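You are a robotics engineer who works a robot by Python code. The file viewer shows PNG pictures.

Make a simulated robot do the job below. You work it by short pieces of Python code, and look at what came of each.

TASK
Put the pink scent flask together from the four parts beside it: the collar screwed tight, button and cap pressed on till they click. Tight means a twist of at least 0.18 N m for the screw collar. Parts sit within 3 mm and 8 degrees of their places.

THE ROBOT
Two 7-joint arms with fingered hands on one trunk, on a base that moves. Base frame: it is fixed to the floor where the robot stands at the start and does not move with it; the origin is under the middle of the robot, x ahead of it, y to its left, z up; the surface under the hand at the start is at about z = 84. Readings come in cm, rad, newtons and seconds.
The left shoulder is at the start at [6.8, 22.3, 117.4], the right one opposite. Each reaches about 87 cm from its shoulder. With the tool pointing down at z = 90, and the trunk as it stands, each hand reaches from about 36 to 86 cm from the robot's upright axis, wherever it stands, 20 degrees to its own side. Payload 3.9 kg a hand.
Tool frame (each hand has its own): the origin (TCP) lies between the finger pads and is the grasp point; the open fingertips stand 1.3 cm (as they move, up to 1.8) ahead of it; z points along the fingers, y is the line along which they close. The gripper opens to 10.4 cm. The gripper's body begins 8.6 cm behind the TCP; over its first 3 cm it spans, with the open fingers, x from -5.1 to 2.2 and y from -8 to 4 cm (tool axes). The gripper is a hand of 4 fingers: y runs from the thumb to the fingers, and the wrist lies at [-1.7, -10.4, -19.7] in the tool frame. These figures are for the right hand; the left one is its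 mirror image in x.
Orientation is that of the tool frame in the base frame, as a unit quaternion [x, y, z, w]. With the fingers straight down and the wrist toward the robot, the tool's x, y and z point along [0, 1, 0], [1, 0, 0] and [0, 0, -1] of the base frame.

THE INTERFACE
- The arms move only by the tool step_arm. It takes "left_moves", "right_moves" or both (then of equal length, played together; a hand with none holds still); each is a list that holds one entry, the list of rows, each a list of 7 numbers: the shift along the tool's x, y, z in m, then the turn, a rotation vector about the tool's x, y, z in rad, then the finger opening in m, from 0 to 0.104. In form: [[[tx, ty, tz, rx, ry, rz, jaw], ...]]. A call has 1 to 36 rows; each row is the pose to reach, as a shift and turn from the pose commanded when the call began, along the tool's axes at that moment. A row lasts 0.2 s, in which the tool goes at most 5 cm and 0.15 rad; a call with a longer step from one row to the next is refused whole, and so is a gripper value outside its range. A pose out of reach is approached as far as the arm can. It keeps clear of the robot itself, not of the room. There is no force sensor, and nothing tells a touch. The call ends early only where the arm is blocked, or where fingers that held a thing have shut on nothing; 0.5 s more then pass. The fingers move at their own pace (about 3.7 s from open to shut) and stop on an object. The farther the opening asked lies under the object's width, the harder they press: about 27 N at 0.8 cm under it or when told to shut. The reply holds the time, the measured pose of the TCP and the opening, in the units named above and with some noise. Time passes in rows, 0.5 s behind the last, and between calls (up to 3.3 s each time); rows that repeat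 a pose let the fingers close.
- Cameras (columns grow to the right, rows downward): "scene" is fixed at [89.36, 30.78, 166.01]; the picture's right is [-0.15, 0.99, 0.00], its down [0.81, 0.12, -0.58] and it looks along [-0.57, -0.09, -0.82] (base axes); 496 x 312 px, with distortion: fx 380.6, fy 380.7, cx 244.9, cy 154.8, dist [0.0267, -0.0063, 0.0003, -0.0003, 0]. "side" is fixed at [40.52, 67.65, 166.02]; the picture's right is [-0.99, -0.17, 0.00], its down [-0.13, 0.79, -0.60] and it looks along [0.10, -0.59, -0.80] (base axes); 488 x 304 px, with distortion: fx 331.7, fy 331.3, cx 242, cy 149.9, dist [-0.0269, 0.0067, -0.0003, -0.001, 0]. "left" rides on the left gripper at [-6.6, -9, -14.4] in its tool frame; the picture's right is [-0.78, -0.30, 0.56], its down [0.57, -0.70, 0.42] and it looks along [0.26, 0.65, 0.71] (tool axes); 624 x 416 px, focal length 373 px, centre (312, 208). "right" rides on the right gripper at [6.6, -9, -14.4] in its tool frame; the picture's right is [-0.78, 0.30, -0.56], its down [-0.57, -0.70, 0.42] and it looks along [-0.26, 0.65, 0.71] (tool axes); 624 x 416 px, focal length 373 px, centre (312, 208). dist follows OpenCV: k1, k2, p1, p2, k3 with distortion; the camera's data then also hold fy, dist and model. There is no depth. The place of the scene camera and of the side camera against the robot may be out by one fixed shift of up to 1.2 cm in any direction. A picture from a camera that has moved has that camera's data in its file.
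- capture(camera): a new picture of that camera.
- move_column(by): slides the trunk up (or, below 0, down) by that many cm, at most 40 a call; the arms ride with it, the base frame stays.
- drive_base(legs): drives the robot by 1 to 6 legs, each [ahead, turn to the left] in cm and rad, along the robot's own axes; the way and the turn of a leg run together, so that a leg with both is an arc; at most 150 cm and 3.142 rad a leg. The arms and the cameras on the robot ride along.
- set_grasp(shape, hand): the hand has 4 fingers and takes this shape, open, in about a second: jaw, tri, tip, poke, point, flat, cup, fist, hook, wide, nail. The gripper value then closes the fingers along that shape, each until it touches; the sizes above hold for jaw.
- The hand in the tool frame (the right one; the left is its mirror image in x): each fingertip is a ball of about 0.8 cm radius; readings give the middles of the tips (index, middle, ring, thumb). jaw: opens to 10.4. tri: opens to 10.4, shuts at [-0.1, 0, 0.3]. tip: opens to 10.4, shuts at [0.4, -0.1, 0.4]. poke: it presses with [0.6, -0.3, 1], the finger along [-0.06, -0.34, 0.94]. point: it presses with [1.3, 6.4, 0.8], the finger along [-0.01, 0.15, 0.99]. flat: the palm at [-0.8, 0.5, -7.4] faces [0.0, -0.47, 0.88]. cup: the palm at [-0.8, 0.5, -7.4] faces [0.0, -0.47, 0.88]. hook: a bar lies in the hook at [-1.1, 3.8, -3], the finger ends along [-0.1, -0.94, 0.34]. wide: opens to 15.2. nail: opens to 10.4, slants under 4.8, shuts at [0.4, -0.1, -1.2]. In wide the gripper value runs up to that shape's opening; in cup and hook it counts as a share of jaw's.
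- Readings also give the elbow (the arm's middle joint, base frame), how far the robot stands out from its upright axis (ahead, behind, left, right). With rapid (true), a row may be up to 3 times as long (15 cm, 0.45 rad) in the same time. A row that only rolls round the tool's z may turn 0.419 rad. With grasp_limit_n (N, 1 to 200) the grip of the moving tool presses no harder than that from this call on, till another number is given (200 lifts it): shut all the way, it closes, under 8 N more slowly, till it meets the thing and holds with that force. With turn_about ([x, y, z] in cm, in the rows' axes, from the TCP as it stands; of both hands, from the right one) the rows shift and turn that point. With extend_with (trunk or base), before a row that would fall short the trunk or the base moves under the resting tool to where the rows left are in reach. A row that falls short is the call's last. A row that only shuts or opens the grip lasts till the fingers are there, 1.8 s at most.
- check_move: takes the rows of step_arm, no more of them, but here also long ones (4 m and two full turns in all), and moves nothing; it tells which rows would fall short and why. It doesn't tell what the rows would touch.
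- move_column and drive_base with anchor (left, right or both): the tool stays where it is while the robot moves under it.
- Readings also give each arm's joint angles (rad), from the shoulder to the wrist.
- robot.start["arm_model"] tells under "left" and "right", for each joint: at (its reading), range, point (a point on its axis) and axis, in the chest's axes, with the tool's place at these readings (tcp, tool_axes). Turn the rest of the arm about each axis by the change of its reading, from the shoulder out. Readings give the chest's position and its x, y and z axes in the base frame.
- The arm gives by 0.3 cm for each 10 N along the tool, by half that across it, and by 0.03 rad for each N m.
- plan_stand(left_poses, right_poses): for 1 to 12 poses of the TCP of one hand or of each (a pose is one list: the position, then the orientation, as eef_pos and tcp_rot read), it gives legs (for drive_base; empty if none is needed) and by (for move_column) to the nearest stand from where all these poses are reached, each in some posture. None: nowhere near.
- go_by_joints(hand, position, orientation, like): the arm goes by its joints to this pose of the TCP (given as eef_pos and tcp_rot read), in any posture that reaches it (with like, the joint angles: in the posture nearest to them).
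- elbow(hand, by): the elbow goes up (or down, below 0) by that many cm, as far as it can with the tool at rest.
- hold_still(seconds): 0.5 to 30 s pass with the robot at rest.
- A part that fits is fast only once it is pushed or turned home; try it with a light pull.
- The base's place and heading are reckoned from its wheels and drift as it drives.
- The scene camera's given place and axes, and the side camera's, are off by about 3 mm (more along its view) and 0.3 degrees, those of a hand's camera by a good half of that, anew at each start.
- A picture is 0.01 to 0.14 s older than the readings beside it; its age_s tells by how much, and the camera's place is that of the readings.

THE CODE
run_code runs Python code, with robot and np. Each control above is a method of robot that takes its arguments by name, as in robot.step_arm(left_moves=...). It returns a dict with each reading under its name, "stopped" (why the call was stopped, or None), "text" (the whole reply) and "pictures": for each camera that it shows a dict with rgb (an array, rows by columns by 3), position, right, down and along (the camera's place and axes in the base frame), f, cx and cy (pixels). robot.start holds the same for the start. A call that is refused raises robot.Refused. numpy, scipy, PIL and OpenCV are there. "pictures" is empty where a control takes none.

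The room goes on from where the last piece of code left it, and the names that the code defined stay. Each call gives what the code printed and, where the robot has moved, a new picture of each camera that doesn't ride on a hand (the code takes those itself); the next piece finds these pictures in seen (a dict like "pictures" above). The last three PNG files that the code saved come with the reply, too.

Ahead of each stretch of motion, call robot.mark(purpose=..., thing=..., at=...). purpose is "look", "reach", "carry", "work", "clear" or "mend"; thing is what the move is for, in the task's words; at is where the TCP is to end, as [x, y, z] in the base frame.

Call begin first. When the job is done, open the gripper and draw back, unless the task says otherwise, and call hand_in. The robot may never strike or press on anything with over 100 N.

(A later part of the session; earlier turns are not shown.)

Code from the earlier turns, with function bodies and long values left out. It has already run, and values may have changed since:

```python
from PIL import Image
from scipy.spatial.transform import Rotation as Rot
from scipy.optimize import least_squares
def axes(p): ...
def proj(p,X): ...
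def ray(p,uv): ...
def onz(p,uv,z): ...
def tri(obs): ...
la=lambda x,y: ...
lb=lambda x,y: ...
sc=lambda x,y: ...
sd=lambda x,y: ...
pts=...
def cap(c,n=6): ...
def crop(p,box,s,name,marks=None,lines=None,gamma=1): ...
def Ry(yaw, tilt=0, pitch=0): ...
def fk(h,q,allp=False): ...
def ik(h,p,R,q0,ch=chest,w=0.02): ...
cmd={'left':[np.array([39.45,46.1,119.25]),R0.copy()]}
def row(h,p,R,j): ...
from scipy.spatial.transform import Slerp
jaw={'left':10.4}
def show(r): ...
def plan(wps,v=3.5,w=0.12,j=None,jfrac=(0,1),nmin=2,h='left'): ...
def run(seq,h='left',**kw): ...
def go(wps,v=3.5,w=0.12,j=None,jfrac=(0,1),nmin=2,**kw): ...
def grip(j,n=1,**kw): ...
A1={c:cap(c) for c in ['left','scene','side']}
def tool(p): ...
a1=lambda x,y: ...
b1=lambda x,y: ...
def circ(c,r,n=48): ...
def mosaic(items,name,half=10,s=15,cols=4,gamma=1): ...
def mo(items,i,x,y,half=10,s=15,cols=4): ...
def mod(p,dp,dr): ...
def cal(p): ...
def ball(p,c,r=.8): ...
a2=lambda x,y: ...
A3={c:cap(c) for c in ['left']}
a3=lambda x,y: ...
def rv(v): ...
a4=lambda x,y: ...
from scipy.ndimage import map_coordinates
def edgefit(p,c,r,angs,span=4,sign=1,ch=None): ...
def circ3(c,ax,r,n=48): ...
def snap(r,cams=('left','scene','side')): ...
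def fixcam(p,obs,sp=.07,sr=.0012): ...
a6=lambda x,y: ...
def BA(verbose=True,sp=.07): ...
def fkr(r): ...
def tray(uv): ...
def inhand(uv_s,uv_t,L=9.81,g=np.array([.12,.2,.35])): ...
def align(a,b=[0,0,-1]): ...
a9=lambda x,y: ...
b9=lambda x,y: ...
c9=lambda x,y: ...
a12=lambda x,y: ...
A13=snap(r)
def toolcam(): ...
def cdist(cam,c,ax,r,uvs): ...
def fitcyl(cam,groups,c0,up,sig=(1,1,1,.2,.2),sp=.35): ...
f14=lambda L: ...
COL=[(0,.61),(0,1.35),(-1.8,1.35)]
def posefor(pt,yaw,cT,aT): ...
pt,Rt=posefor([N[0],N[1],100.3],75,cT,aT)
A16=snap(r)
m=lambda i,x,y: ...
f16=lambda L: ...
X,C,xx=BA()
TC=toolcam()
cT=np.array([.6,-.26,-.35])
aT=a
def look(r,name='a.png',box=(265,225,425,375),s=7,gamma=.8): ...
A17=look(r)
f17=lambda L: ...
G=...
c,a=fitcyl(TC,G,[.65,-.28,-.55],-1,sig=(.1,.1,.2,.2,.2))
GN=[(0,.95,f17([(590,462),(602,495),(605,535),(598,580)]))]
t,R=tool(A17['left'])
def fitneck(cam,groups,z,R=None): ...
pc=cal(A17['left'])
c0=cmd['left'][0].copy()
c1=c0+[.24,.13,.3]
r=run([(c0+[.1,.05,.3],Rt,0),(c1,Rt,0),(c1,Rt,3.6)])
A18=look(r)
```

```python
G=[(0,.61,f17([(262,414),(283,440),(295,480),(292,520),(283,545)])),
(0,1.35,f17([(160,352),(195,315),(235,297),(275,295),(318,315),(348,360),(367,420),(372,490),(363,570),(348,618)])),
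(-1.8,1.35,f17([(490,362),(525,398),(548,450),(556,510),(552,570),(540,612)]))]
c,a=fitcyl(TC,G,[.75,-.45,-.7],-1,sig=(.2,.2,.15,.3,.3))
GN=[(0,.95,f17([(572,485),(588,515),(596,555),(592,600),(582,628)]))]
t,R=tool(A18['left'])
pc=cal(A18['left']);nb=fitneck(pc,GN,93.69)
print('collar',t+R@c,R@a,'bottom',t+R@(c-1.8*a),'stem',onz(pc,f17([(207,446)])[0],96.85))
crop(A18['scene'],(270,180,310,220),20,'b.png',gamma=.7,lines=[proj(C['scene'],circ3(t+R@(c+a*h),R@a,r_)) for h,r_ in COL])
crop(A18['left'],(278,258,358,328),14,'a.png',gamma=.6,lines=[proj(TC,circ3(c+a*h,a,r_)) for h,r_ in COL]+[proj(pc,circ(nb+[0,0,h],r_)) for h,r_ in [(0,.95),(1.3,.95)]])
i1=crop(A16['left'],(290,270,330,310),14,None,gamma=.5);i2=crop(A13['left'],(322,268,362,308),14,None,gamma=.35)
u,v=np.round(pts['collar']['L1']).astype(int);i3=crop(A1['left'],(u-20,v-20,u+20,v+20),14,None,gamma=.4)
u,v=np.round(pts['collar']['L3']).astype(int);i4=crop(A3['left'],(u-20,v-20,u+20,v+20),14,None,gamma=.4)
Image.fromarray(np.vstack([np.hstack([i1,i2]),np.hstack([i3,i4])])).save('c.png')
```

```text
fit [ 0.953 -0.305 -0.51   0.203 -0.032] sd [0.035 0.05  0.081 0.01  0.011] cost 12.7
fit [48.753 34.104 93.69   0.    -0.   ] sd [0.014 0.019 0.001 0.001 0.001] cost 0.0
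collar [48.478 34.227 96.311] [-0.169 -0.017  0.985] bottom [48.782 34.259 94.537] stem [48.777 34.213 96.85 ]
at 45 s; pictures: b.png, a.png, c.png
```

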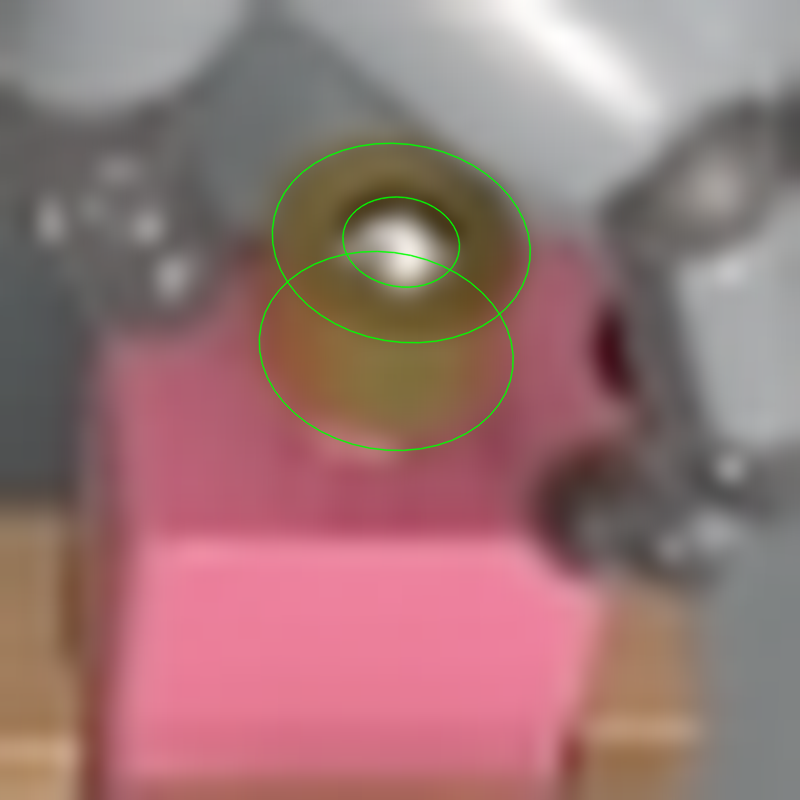

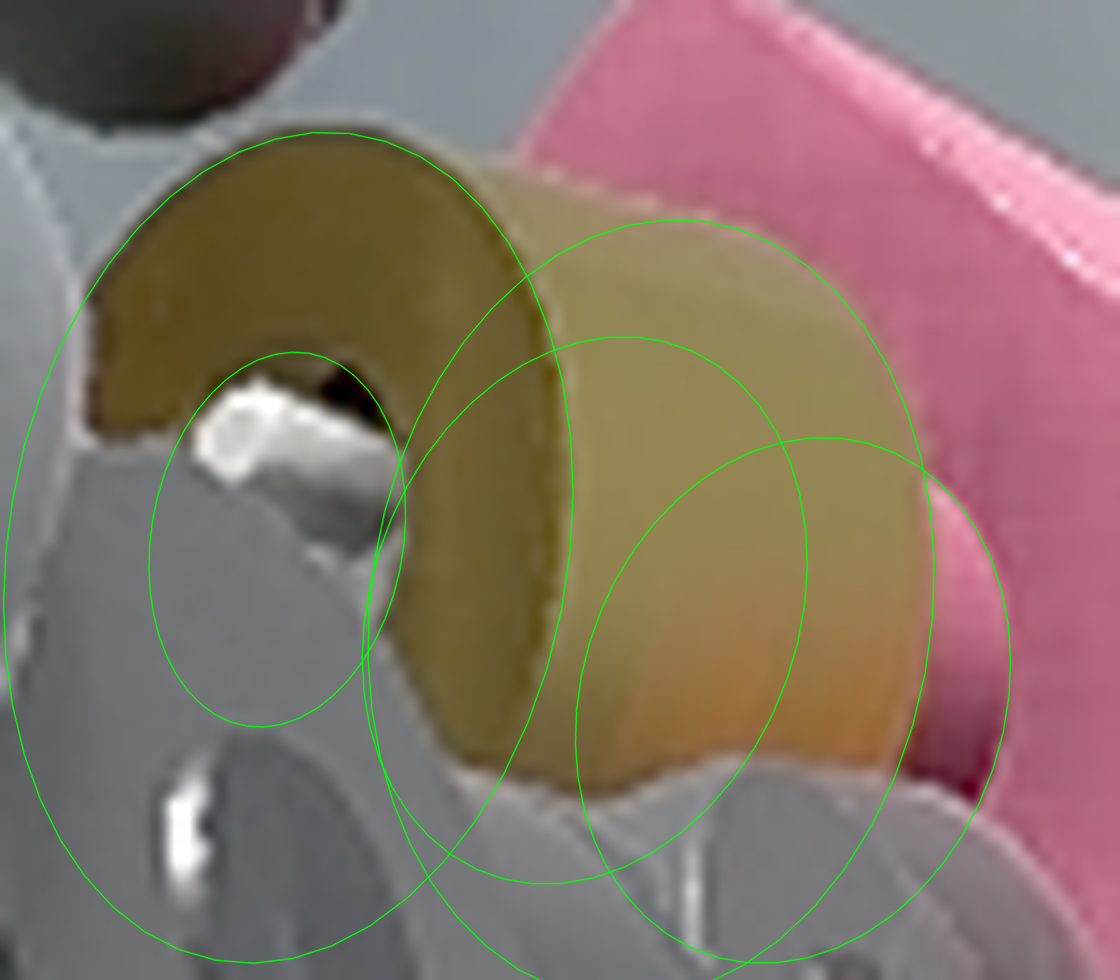

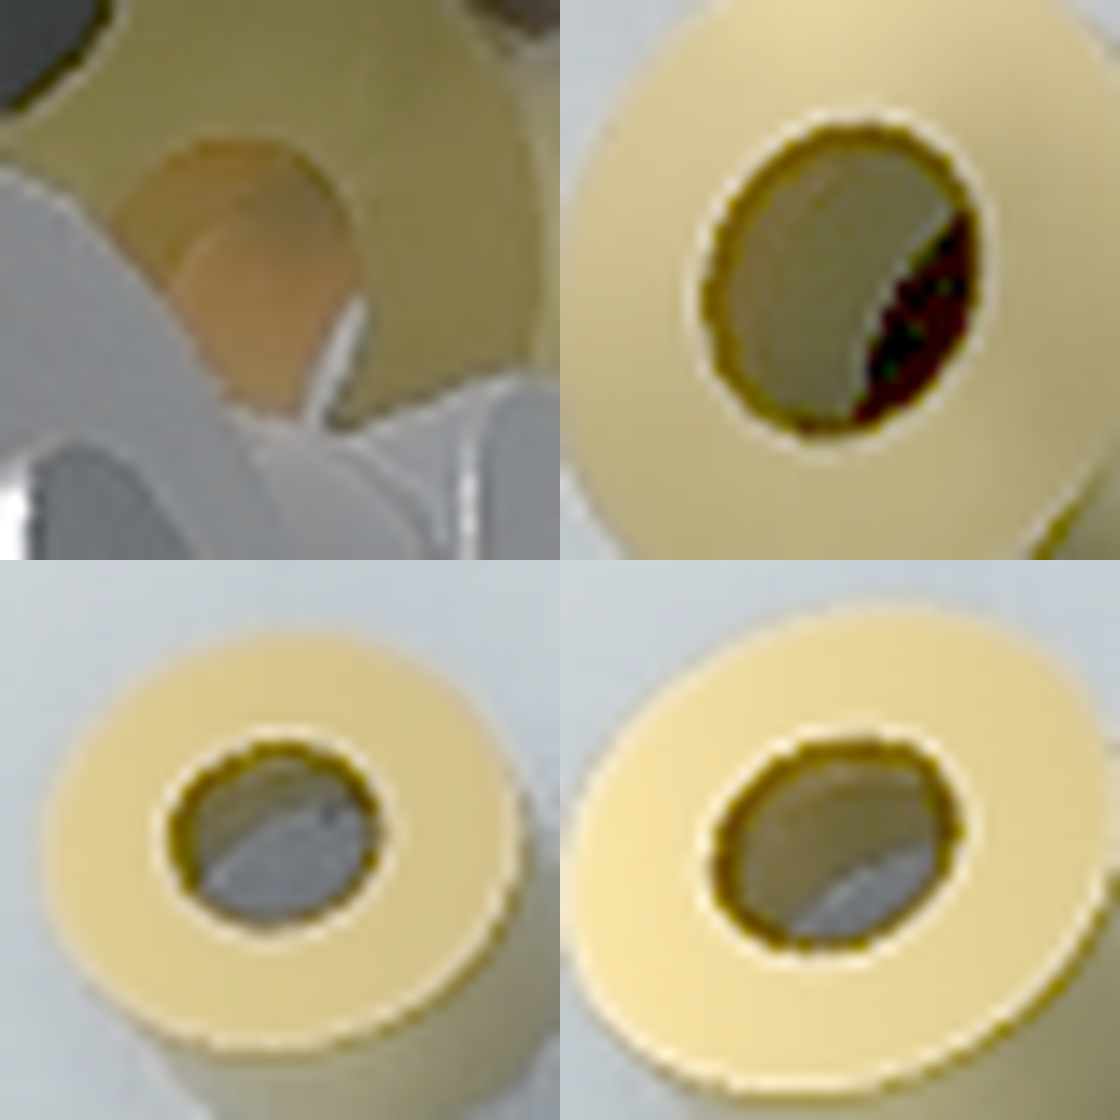

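```python
off=np.array([-.11,.05,.04]);N=np.array([48.75,34.14,94.99])
gT=np.array([.02,-.05,-.35])
Rg=align(np.array([0,0,1.]),np.array([-.165,-.015,.986]))@Ry(73)
pg=np.array([48.50,34.20,96.38])-Rg@gT-off
Ru=Ry(73);pu=np.array([48.77,34.17,96.42])-Ru@gT-off
print(robot.check_move(left_moves=[[row('left',pg,Rg,3.6),row('left',pu,Ru,0)]])['text'])
robot.mark(purpose='mend',thing='collar',at=[float(v) for v in pu])
seq=plan([(pg,Rg)],w=.1);seq+=[(pg,Rg,0.)]*2
sl=Slerp([0,1],Rot.from_matrix([Rg,Ru]))
seq+=[(pg+(pu-pg)*s+[0,0,.08*np.sin(np.pi*s)],sl(s).as_matrix(),0.) for s in (.25,.5,.75,1)]
r=run(seq,grasp_limit_n=5)
A19=look(r)
```

```text
every row is in reach
left fingertips at the last pose, as now bent (base frame): [[50.4, 36.3, 95.6], [48.5, 36.9, 95.7], [45.7, 34.4, 101.5], [48.0, 31.6, 95.7]]
{'stopped': None, 'time_s': 48.0, 'left_eef_pos': [48.76, 34.18, 95.96], 'left_tcp_rot': [0.148, 0.989, 0.0, 0.001], 'left_finger_gap': 1.93, 'left_fingertips': [[-0.78, 1.63, 0.42], [1.07, 1.69, 0.41], [3.03, -0.63, -6.07], [-0.03, -2.12, 0.28]], 'left_joint angles': [0.838, 1.504, -0.983, 2.313, 0.99, -1.827, 2.267], 'left_elbow': [18.66, 49.25, 118.95], 'chest position': [-0.06, -0.0, 117.63], 'robot x, y, heading': [-0.14, -0.16, 0.002]}
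 err pos [-0.154  0.018 -0.07 ] err rot deg [-0.017 -0.113 -0.022]
cam tcp [48.734 34.357 95.912] cmd [48.914 34.162 96.03 ]
fk [48.649 34.157 96.057]
at 48 s; pictures: scene, side, a.png, c.png
```

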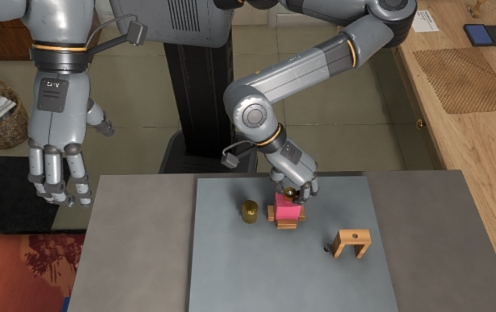

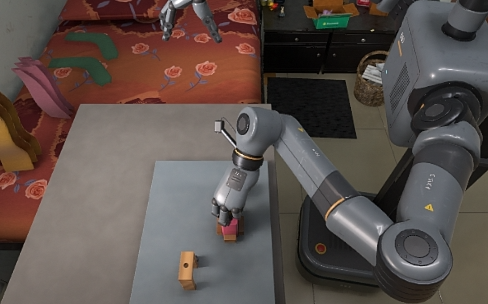

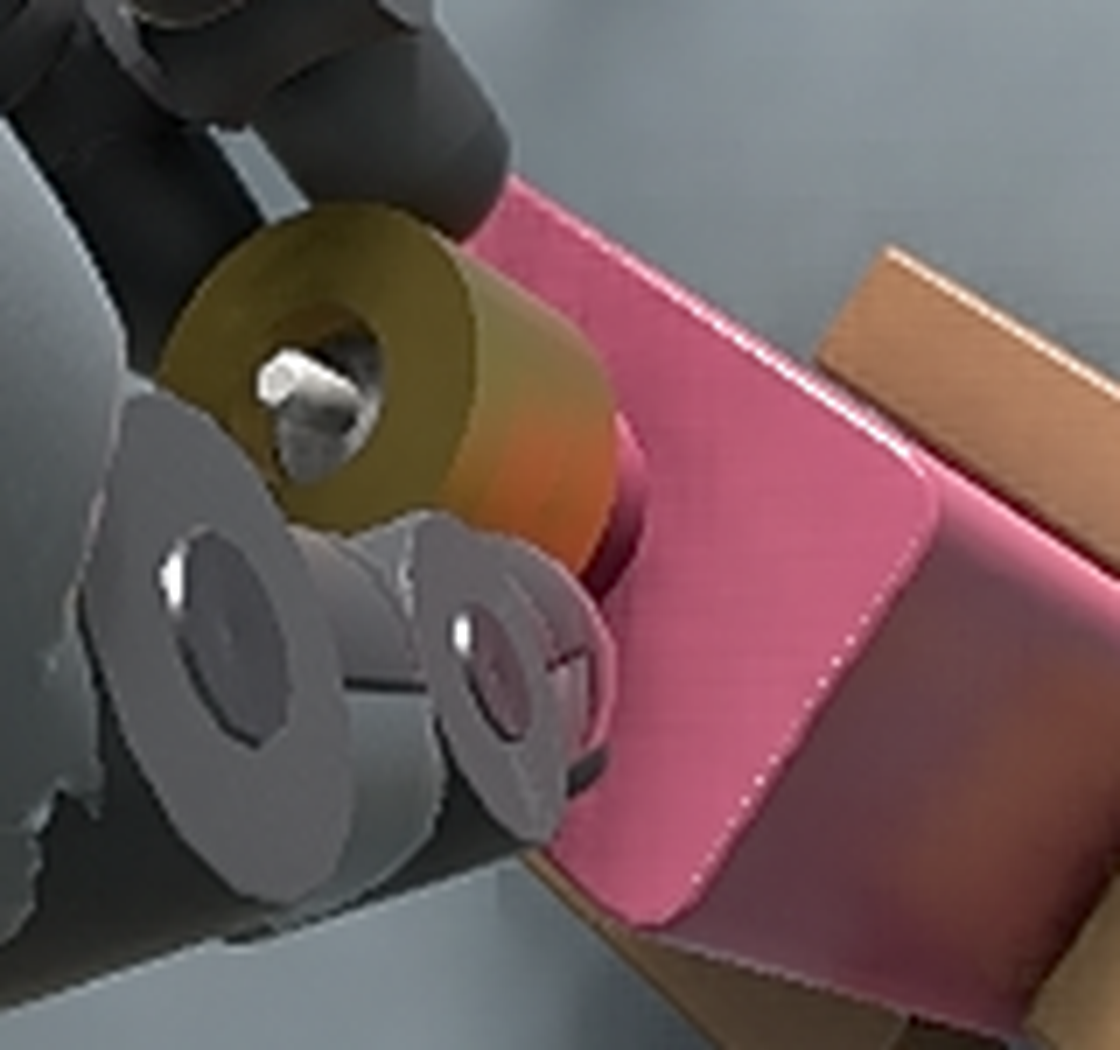

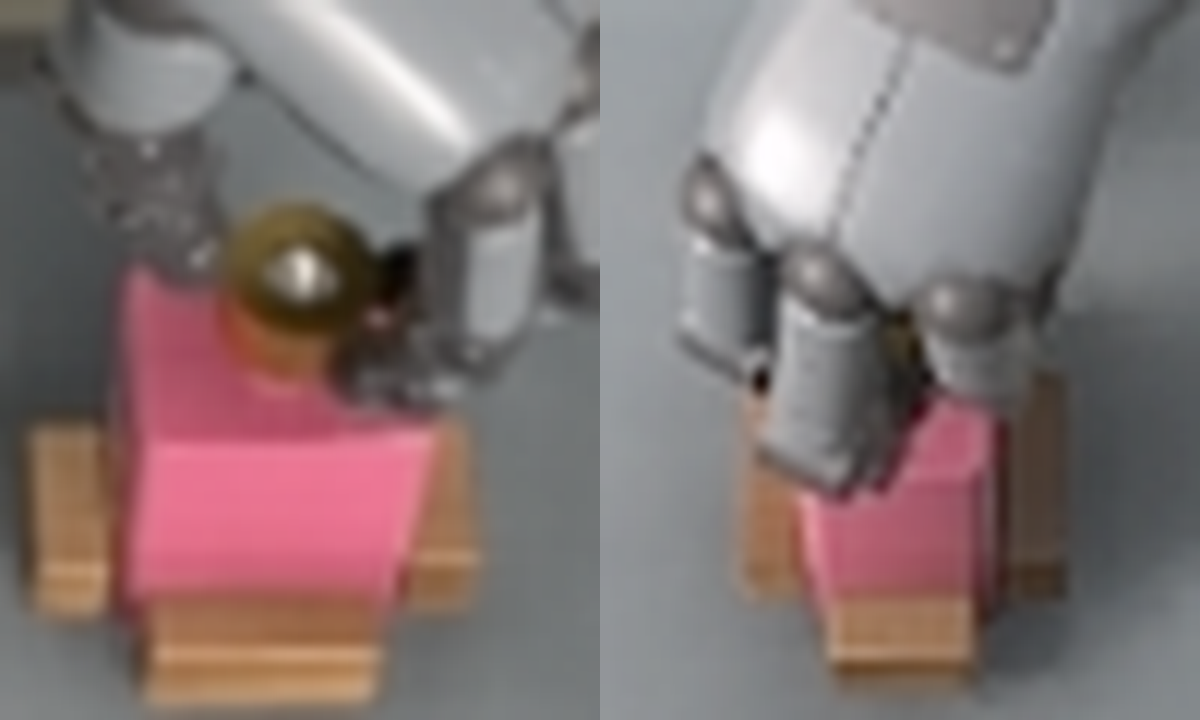

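```python
G=[(0,.61,f17([(268,335),(295,310),(330,300),(365,316),(384,355),(382,405),(362,450),(330,478),(300,484)])),
(0,1.35,f17([(165,355),(200,285),(250,235),(305,208),(360,202),(415,220),(455,265),(476,335),(473,410),(448,485)])),
(-1.8,1.35,f17([(570,325),(598,365),(613,415),(615,470),(603,525),(585,565)]))]
c,a=fitcyl(TC,G,[.15,-.15,-.45],-1,sig=(.12,.12,.15,.3,.3))
GN=[(0,.95,f17([(630,432),(644,465),(649,505),(642,545),(625,578)]))]
t,R=tool(A19['left'])
pc=cal(A19['left']);nb=fitneck(pc,GN,93.69-.1)
print('collar',t+R@c,R@a,'bottom',t+R@(c-1.8*a),'stem',onz(pc,f17([(279,378)])[0],96.85-.1))
crop(A19['left'],(278,248,368,318),13,'a.png',gamma=.6,lines=[proj(TC,circ3(c+a*h,a,r_)) for h,r_ in COL+[(-.4,.61)]]+[proj(pc,circ(nb+[0,0,h],r_)) for h,r_ in [(0,.95),(2.37,.54)]])
crop(A19['left'],(295,262,330,300),26,'b.png',gamma=.5)
```

```text
fit [ 0.155  0.052 -0.482 -0.002  0.011] sd [0.024 0.038 0.06  0.008 0.01 ] cost 12.6
fit [48.621 34.314 93.59   0.    -0.   ] sd [0.016 0.018 0.001 0.001 0.001] cost 0.3
collar [48.603 34.452 96.395] [0.009 0.008 1.   ] bottom [48.587 34.437 94.595] stem [48.614 34.442 96.75 ]
at 48 s; pictures: a.png, b.png
```

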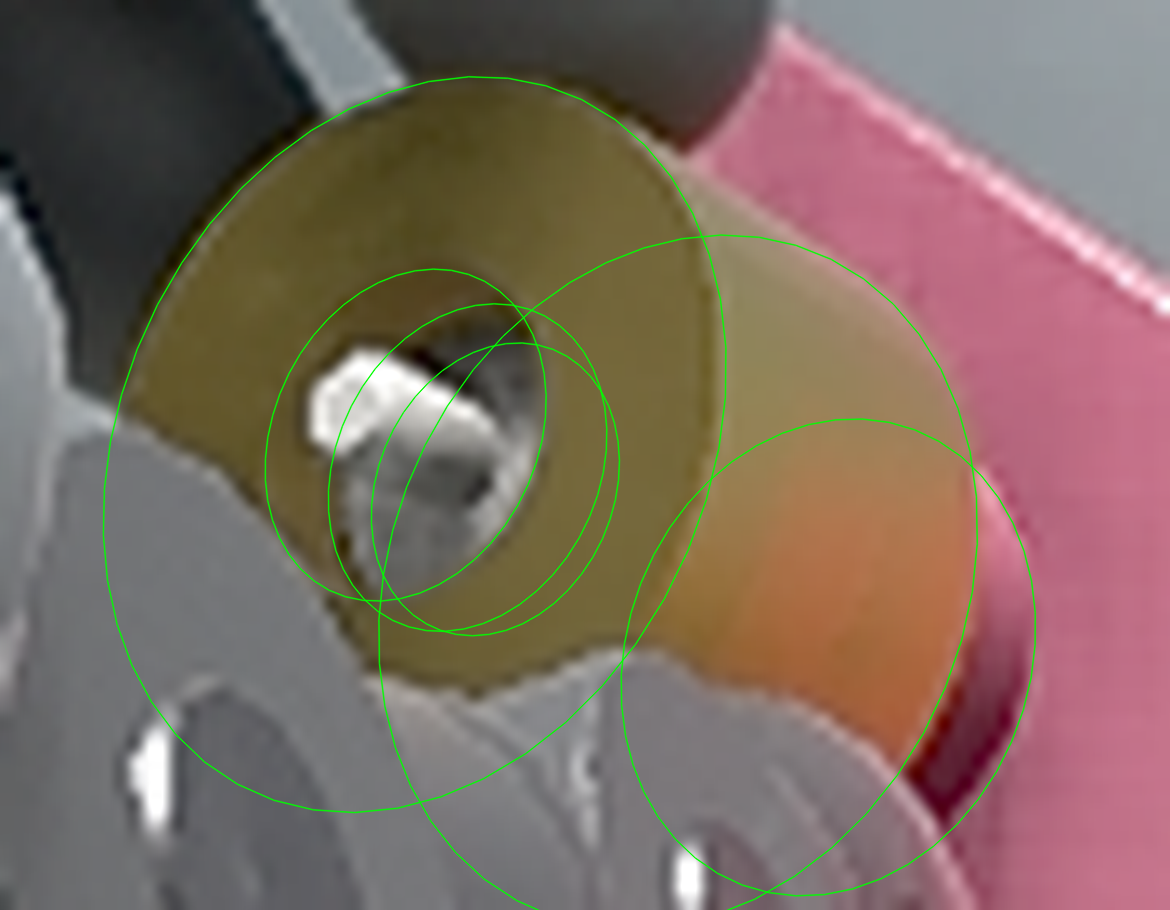

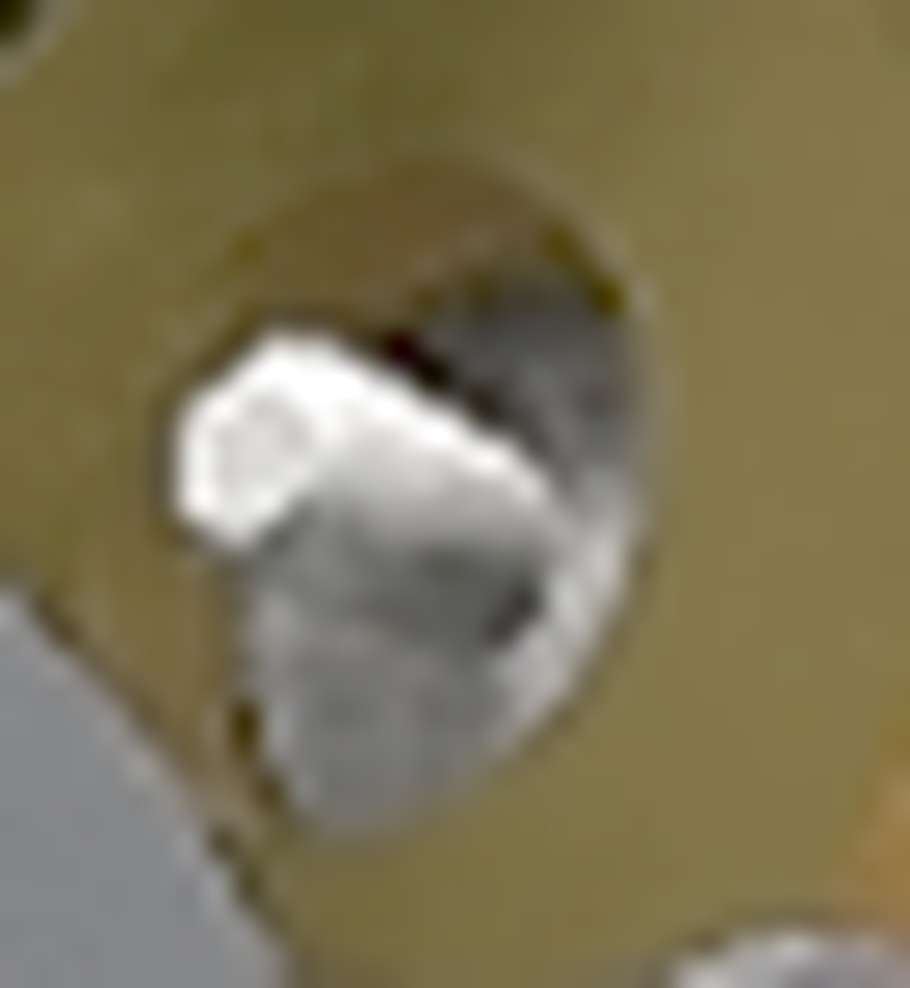

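```python
cT=np.array([.15,.02,-.5]);aT=np.array([0,0,-1.])
c0=cmd['left'][0].copy()
robot.mark(purpose='carry',thing='collar',at=[float(v) for v in c0-[0,0,.65]])
r=run([(c0+[0,-.02,-.2],Ru,0),(c0+[0,-.06,-.45],Ru,0),(c0+[0,-.1,-.65],Ru,0)])
A20=look(r)
crop(A20['left'],(265,225,425,375),7,'b.png',gamma=.8,lines=[proj(TC,circ3(c+a*h,a,r_)) for h,r_ in COL])
```

```text
{'stopped': None, 'time_s': 49.1, 'left_eef_pos': [48.76, 34.22, 95.64], 'left_tcp_rot': [0.148, 0.989, 0.002, 0.001], 'left_finger_gap': 2.07, 'left_fingertips': [[-0.78, 1.63, 0.42], [1.11, 1.76, 0.33], [3.01, -0.51, -6.16], [0.01, -1.98, 0.23]], 'left_joint angles': [0.831, 1.496, -0.991, 2.311, 0.97, -1.826, 2.276], 'left_elbow': [18.97, 49.05, 118.79], 'chest position': [-0.09, -0.02, 117.64], 'robot x, y, heading': [-0.14, -0.16, 0.002]}
 err pos [-0.154  0.158  0.26 ] err rot deg [ 0.21  -0.147 -0.022]
cam tcp [48.877 34.214 95.575] cmd [48.914 34.062 95.38 ]
fk [48.696 34.133 95.677]
at 49 s; pictures: scene, side, a.png, c.png, b.png
```

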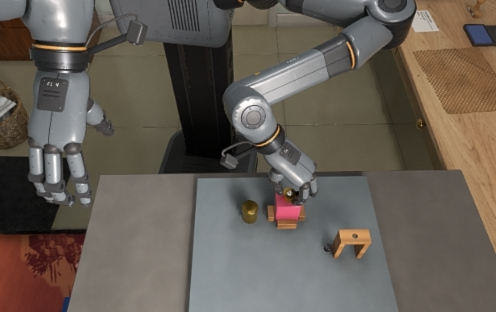

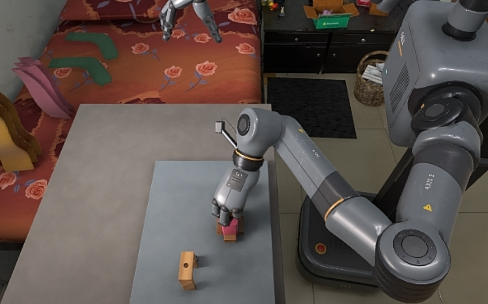

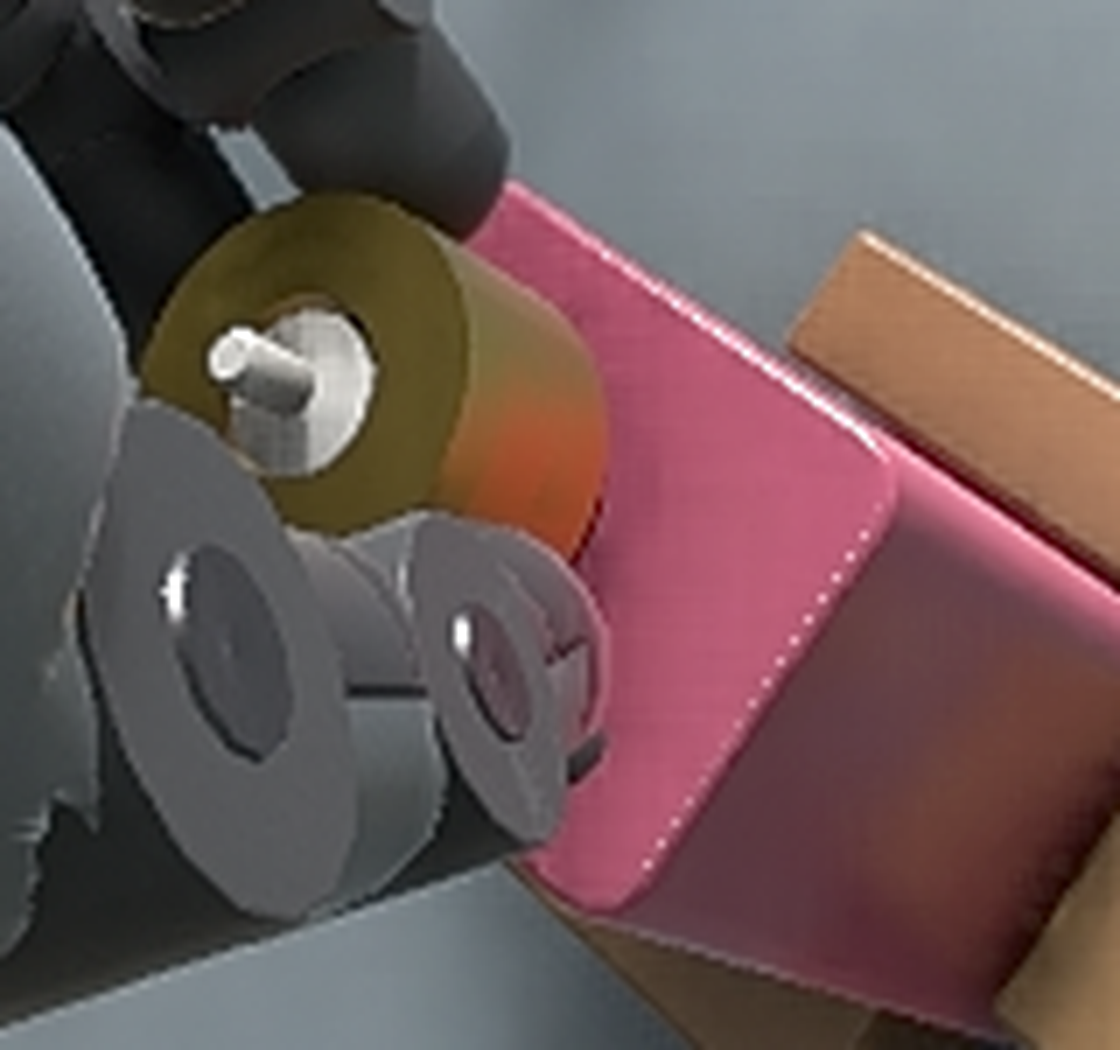

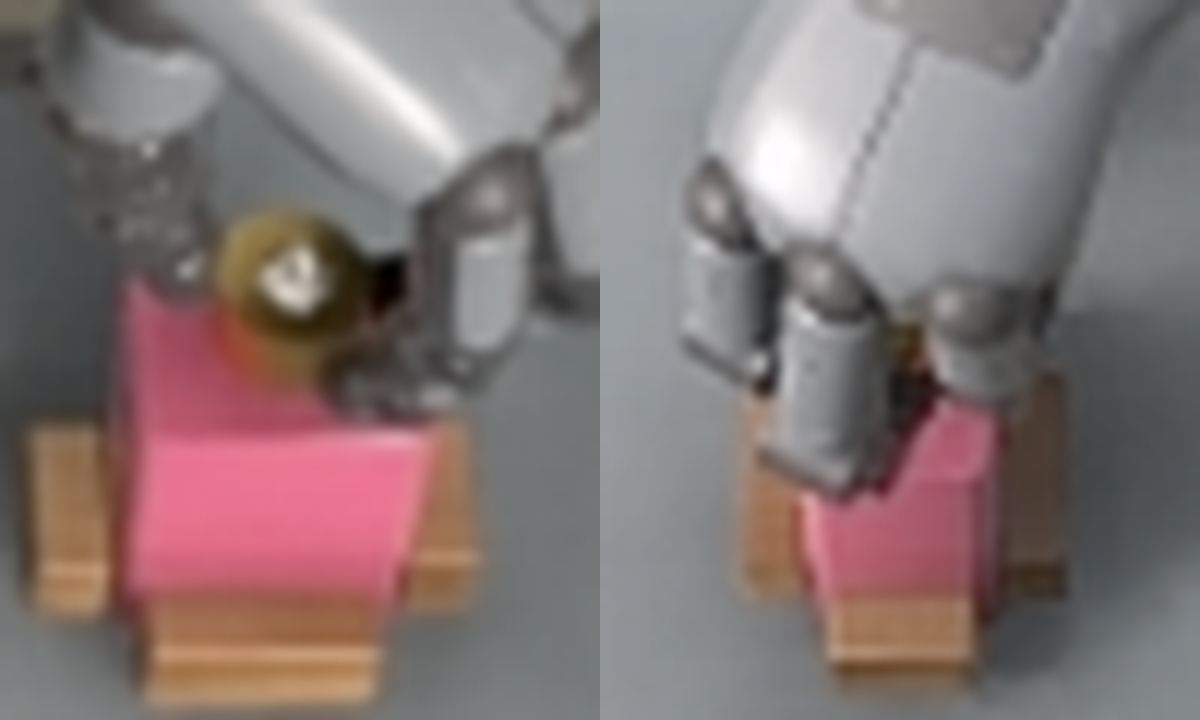

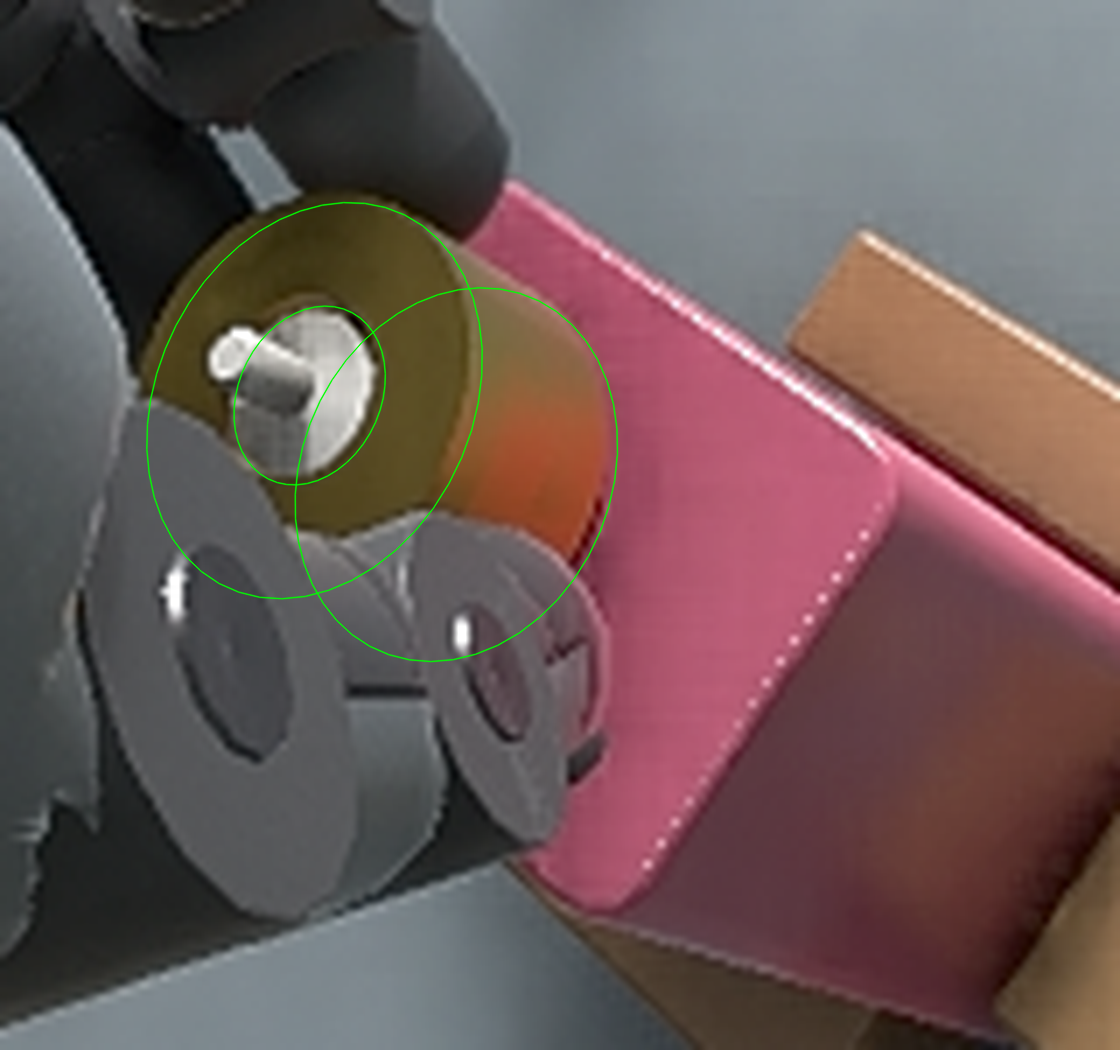

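```python
def turnseq(y0,y1,ax1,z1,cT,step=8.):
    p0,Rc_=cmd['left'];ax0=(p0+Rc_@cT)[:2];n=int(np.ceil(abs(y1-y0)/step))+1
    sp=np.minimum(1,np.minimum(np.arange(n)+1,n-np.arange(n))/2.);S=np.cumsum(sp)/sp.sum();out=[]
    for s in S:
        R=Ry(y0+(y1-y0)*s);ax=ax0+(np.array(ax1)-ax0)*s
        out.append((np.r_[ax-(R@cT)[:2],p0[2]+(z1-p0[2])*s],R,jaw['left']))
    return out
cT=np.array([.13,0,0])
seq=turnseq(73,-47,[48.84,34.08],95.36,cT)
robot.mark(purpose='work',thing='collar',at=[float(v) for v in seq[-1][0]])
r=run(seq,grasp_limit_n=13)
A21=look(r)
crop(A21['left'],(0,0,624,416),2,'b.png')
```

```text
{'stopped': None, 'time_s': 52.9, 'left_eef_pos': [48.58, 34.02, 95.48], 'left_tcp_rot': [0.93, 0.366, 0.001, 0.0], 'left_finger_gap': 1.97, 'left_fingertips': [[-0.75, 1.49, 0.45], [1.11, 1.71, 0.44], [2.93, -0.44, -6.37], [-0.02, -1.89, 0.19]], 'left_joint angles': [0.754, 1.923, -0.934, 2.147, 2.11, -0.66, -0.548], 'left_elbow': [10.36, 49.57, 127.2], 'chest position': [-0.11, -0.02, 117.63], 'robot x, y, heading': [-0.14, -0.16, 0.002]}
 err pos [-0.165  0.029  0.12 ] err rot deg [ 0.042 -0.107 -0.036]
cam tcp [48.452 34.018 95.398] cmd [48.745 33.991 95.36 ]
fk [48.504 33.96  95.658]
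at 53 s; pictures: scene, side, a.png, c.png, b.png
```

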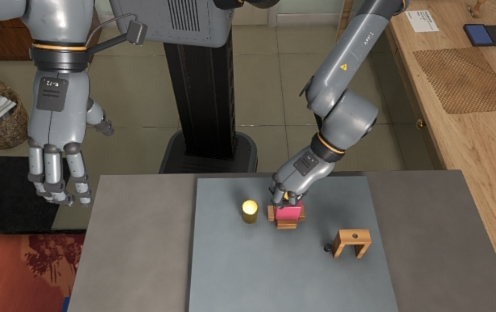

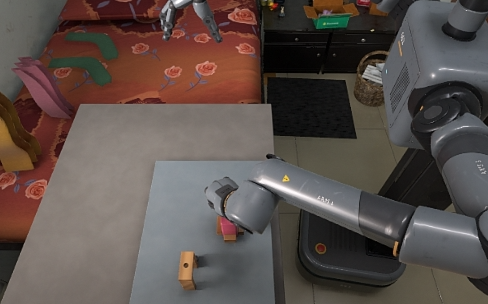

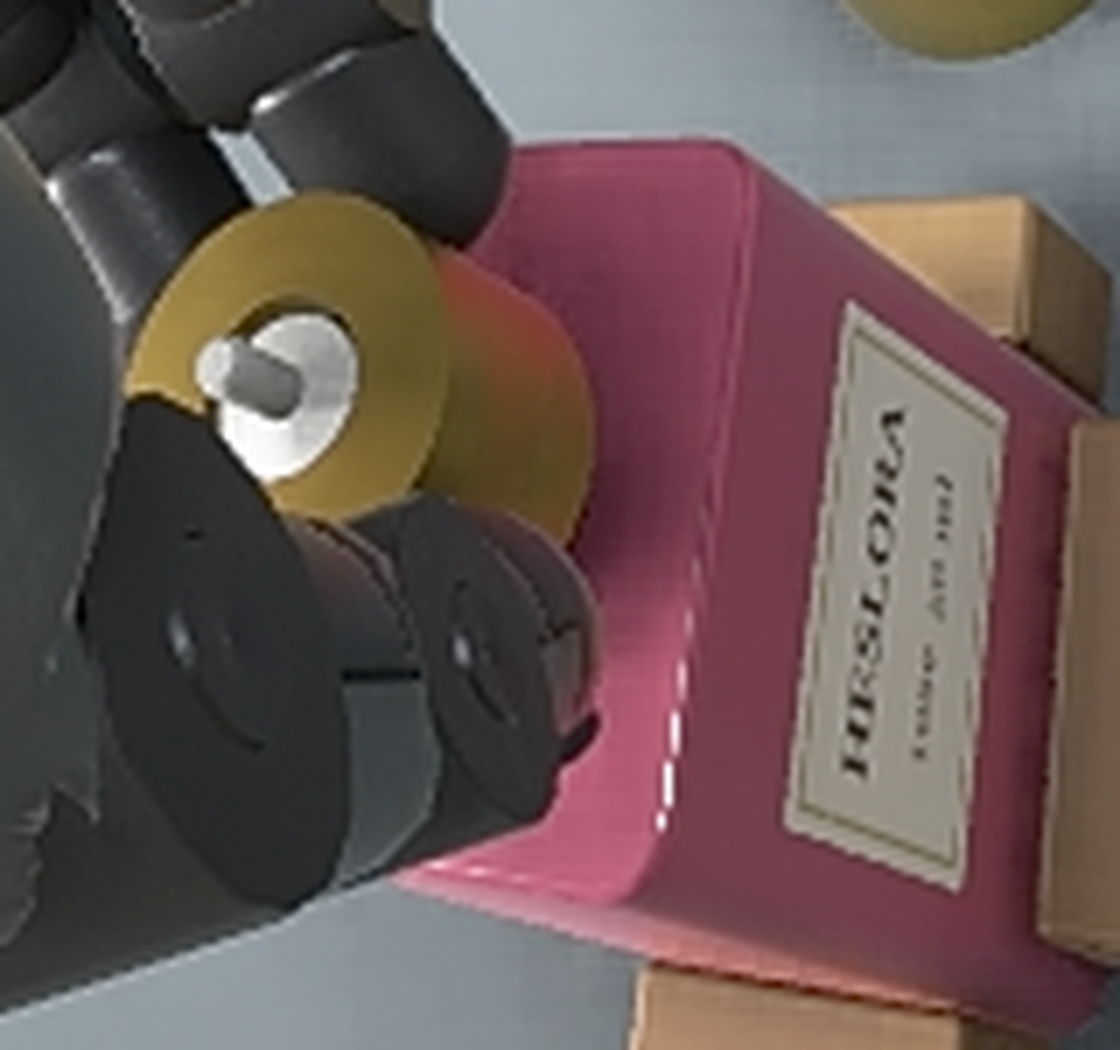

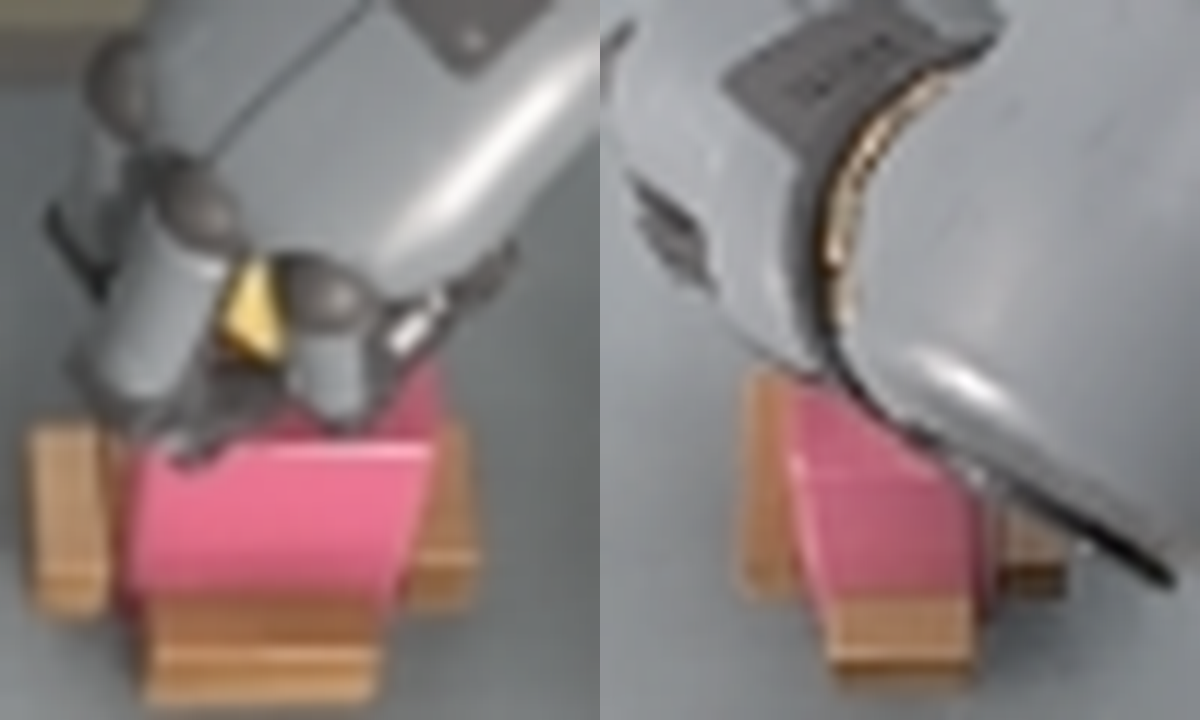

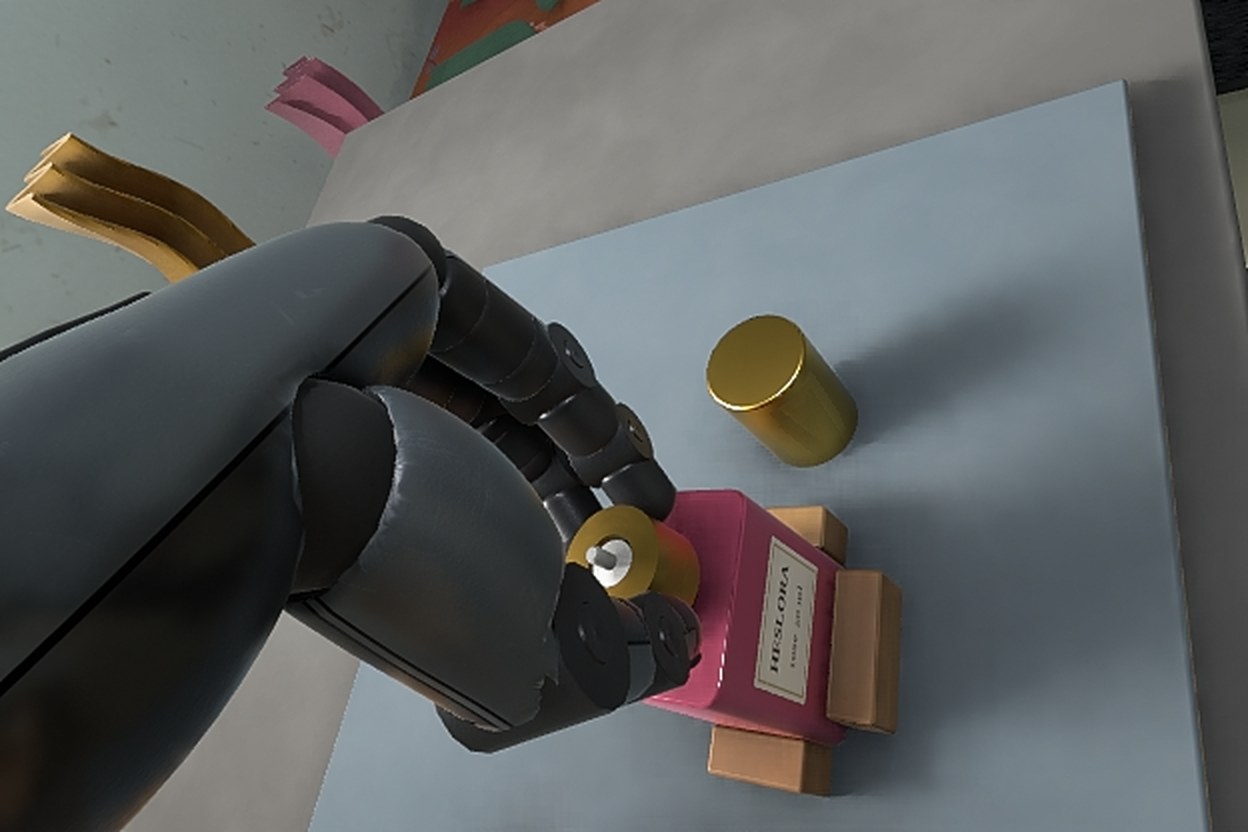

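```python
def autoedges(img,cam,c,ax,r,angs,span=2.0,minq=6):
    I=img.astype(float);a_=np.cross(ax,[0,1,0]);a_/=np.linalg.norm(a_);b_=np.cross(ax,a_);E=[]
    for th in angs:
        q=proj(cam,[c+r*(np.cos(x)*a_+np.sin(x)*b_) for x in (th,th+.01)]);tn=q[1]-q[0];n=np.array([tn[1],-tn[0]])/np.linalg.norm(tn)
        ss=np.arange(-span,span+.01,.1);U=q[0]+ss[:,None]*n
        g_=np.linalg.norm([np.gradient(map_coordinates(I[...,k],[U[:,1]-.5,U[:,0]-.5],order=3,prefilter=False)) for k in range(3)],axis=0)*10
        i=np.argmax(g_)
        if 0<i<len(ss)-1 and g_[i]>minq: E.append(U[i])
    return E
def snapedge(img,uvs,span=1.5):
    I=img.astype(float);uvs=np.array(uvs);T=np.gradient(uvs,axis=0);out=[]
    for q,tn in zip(uvs,T):
        tn=tn/np.linalg.norm(tn);n=np.array([tn[1],-tn[0]]);ss=np.arange(-span,span+.01,.05);g_=0
        for k in range(3):
            s=np.mean([map_coordinates(I[...,k],[q[1]+ss*n[1]+w*tn[1]-.5,q[0]+ss*n[0]+w*tn[0]-.5],order=3,prefilter=False) for w in (-1,0,1)],0);g_=g_+np.gradient(s)**2
        i=np.argmax(g_);out.append(q+n*(ss[i] if 0<i<len(ss)-1 else 0))
    return out
G21=[(0,.61,f17([(240,328),(270,303),(305,294),(338,308)])),
(0,1.35,f17([(135,365),(165,300),(205,240),(260,205),(320,190),(375,204),(420,243),(444,300),(449,360),(440,430),(420,480)])),
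(-1.8,1.35,f17([(540,308),(572,348),(590,395),(596,445),(588,495),(570,540)]))]
G20=[(0,.61,f17([(255,322),(285,299),(320,291),(352,303),(372,335)])),
(0,1.35,f17([(150,350),(185,278),(235,225),(290,199),(345,192),(400,206),(442,248),(466,315),(466,385),(442,470)])),
(-1.8,1.35,f17([(560,318),(590,360),(605,405),(607,460),(595,512),(575,552)]))]
G13=[(0,.61,[np.array([300+x/9,230+y/9]) for x,y in [(290,530),(305,470),(345,430),(395,419),(445,440),(470,500),(458,565),(420,612),(370,629),(320,610),(295,575)]]),
(0,1.35,[np.array([300+x/9,230+y/9]) for x,y in [(290,742),(215,665),(185,560),(215,430),(300,330),(410,298),(510,330)]]),
(-1.8,1.35,[np.array([300+x/9,230+y/9]) for x,y in [(660,430),(705,500),(720,590),(700,680),(650,760)]])]
for A,G in ((A13,G13),(A20,G20),(A21,G21)):
    for i,(h,r_,uv) in enumerate(G): G[i]=(h,r_,snapedge(A['left']['rgb'],uv))
def f(x):
    c=np.r_[x[:2],X['collar'][2]];z=np.array([0,0,1.])
    return np.r_[cdist(C['L13'],c,z,x[2],G13[0][2]),cdist(C['L13'],c,z,x[3],G13[1][2]),cdist(C['L13'],c-z*x[4],z,x[3],G13[2][2])]
s=least_squares(f,[61.65,40.4,.61,1.35,1.8]);print(s.x,np.std(s.fun));rh,ro,hc=s.x[2:]
COL=[(0,rh),(0,ro),(-hc,ro)]
fits={}
for n,G in (('20',G20),('21',G21)):
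    fits[n]=fitcyl(TC,[(h,r_,g[2]) for (h,r_),g in zip(COL,G)],[.2,0,-.55],-1,sig=(.3,.3,.3,.3,.3))
lab21=dict(zip(['lab1','lab3','lab4','lab2'],f17([(848,298),(1009,412),(961,892),(783,828)])))
pc=fixcam(A21['left'],[(X[k],uv) for k,uv in lab21.items()]+[(X['bNR'],np.array([1124/2,80/2]))])
t,R=tool(mod(pc,-xx[:3],-xx[3:6]));c,a=fits['21'];print(t,'collar',t+R@c,R@a,'stem',onz(pc,f17([(215,366)])[0],96.85))
i1=crop(A20['left'],(280,248,360,308),10,None,gamma=.7);i2=crop(A21['left'],(280,248,360,308),10,None,gamma=.7)
Image.fromarray(np.vstack([i1,i2])).save('a.png')
print(r['text'])
```

```text
[61.673 40.428  0.61   1.339  1.787] 0.12790793578252227
fit [ 0.072 -0.023 -0.773 -0.008  0.006] sd [0.027 0.045 0.069 0.008 0.012] cost 10.5
fit [ 0.167  0.002 -0.831  0.026  0.009] sd [0.025 0.042 0.063 0.007 0.01 ] cost 1.3
fix [0.16  0.034 0.091] [-0.066  0.086  0.005] cost 22.6
[48.636 34.04  95.509] collar [48.754 34.153 96.341] [0.019 0.011 1.   ] stem [48.891 34.199 96.85 ]
time_s: 52.9
left_eef_pos: [48.58, 34.02, 95.48]
left_tcp_rot: [0.93, 0.366, 0.001, 0.0]
left_finger_gap: 1.97
left_shape: tri
left_fingertips: [[-0.75, 1.49, 0.45], [1.11, 1.71, 0.44], [2.93, -0.44, -6.37], [-0.02, -1.89, 0.19]]
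left_joint angles: [0.754, 1.923, -0.934, 2.147, 2.11, -0.66, -0.548]
left_elbow: [10.36, 49.57, 127.2]
right_eef_pos: [62.11, 4.85, 120.95]
right_tcp_rot: [0.707, 0.707, -0.001, 0.001]
right_finger_gap: 10.34
right_shape: jaw
right_fingertips: [[1.25, 5.88, 0.32], [-1.08, 6.02, 0.37], [-3.47, 5.96, 0.09], [0.0, -5.95, 0.12]]
right_joint angles: [1.761, 0.59, -0.951, 1.162, -2.0, 1.623, -2.271]
right_elbow: [36.53, -25.12, 128.32]
left joints allow a turn about the tool's z of: [2.967, -0.349]
trunk travel left (down, up): [-62.6, 31.4]
robot x, y, heading: [-0.14, -0.16, 0.002]
stands out: [69.8, 23.5, 57.2, 32.9]
chest position: [-0.11, -0.02, 117.63]
chest axes: [[1.0, 0.0001, 0.0002], [-0.0001, 1.0, 0.0001], [-0.0002, -0.0001, 1.0]]
at 53 s; pictures: a.png
```

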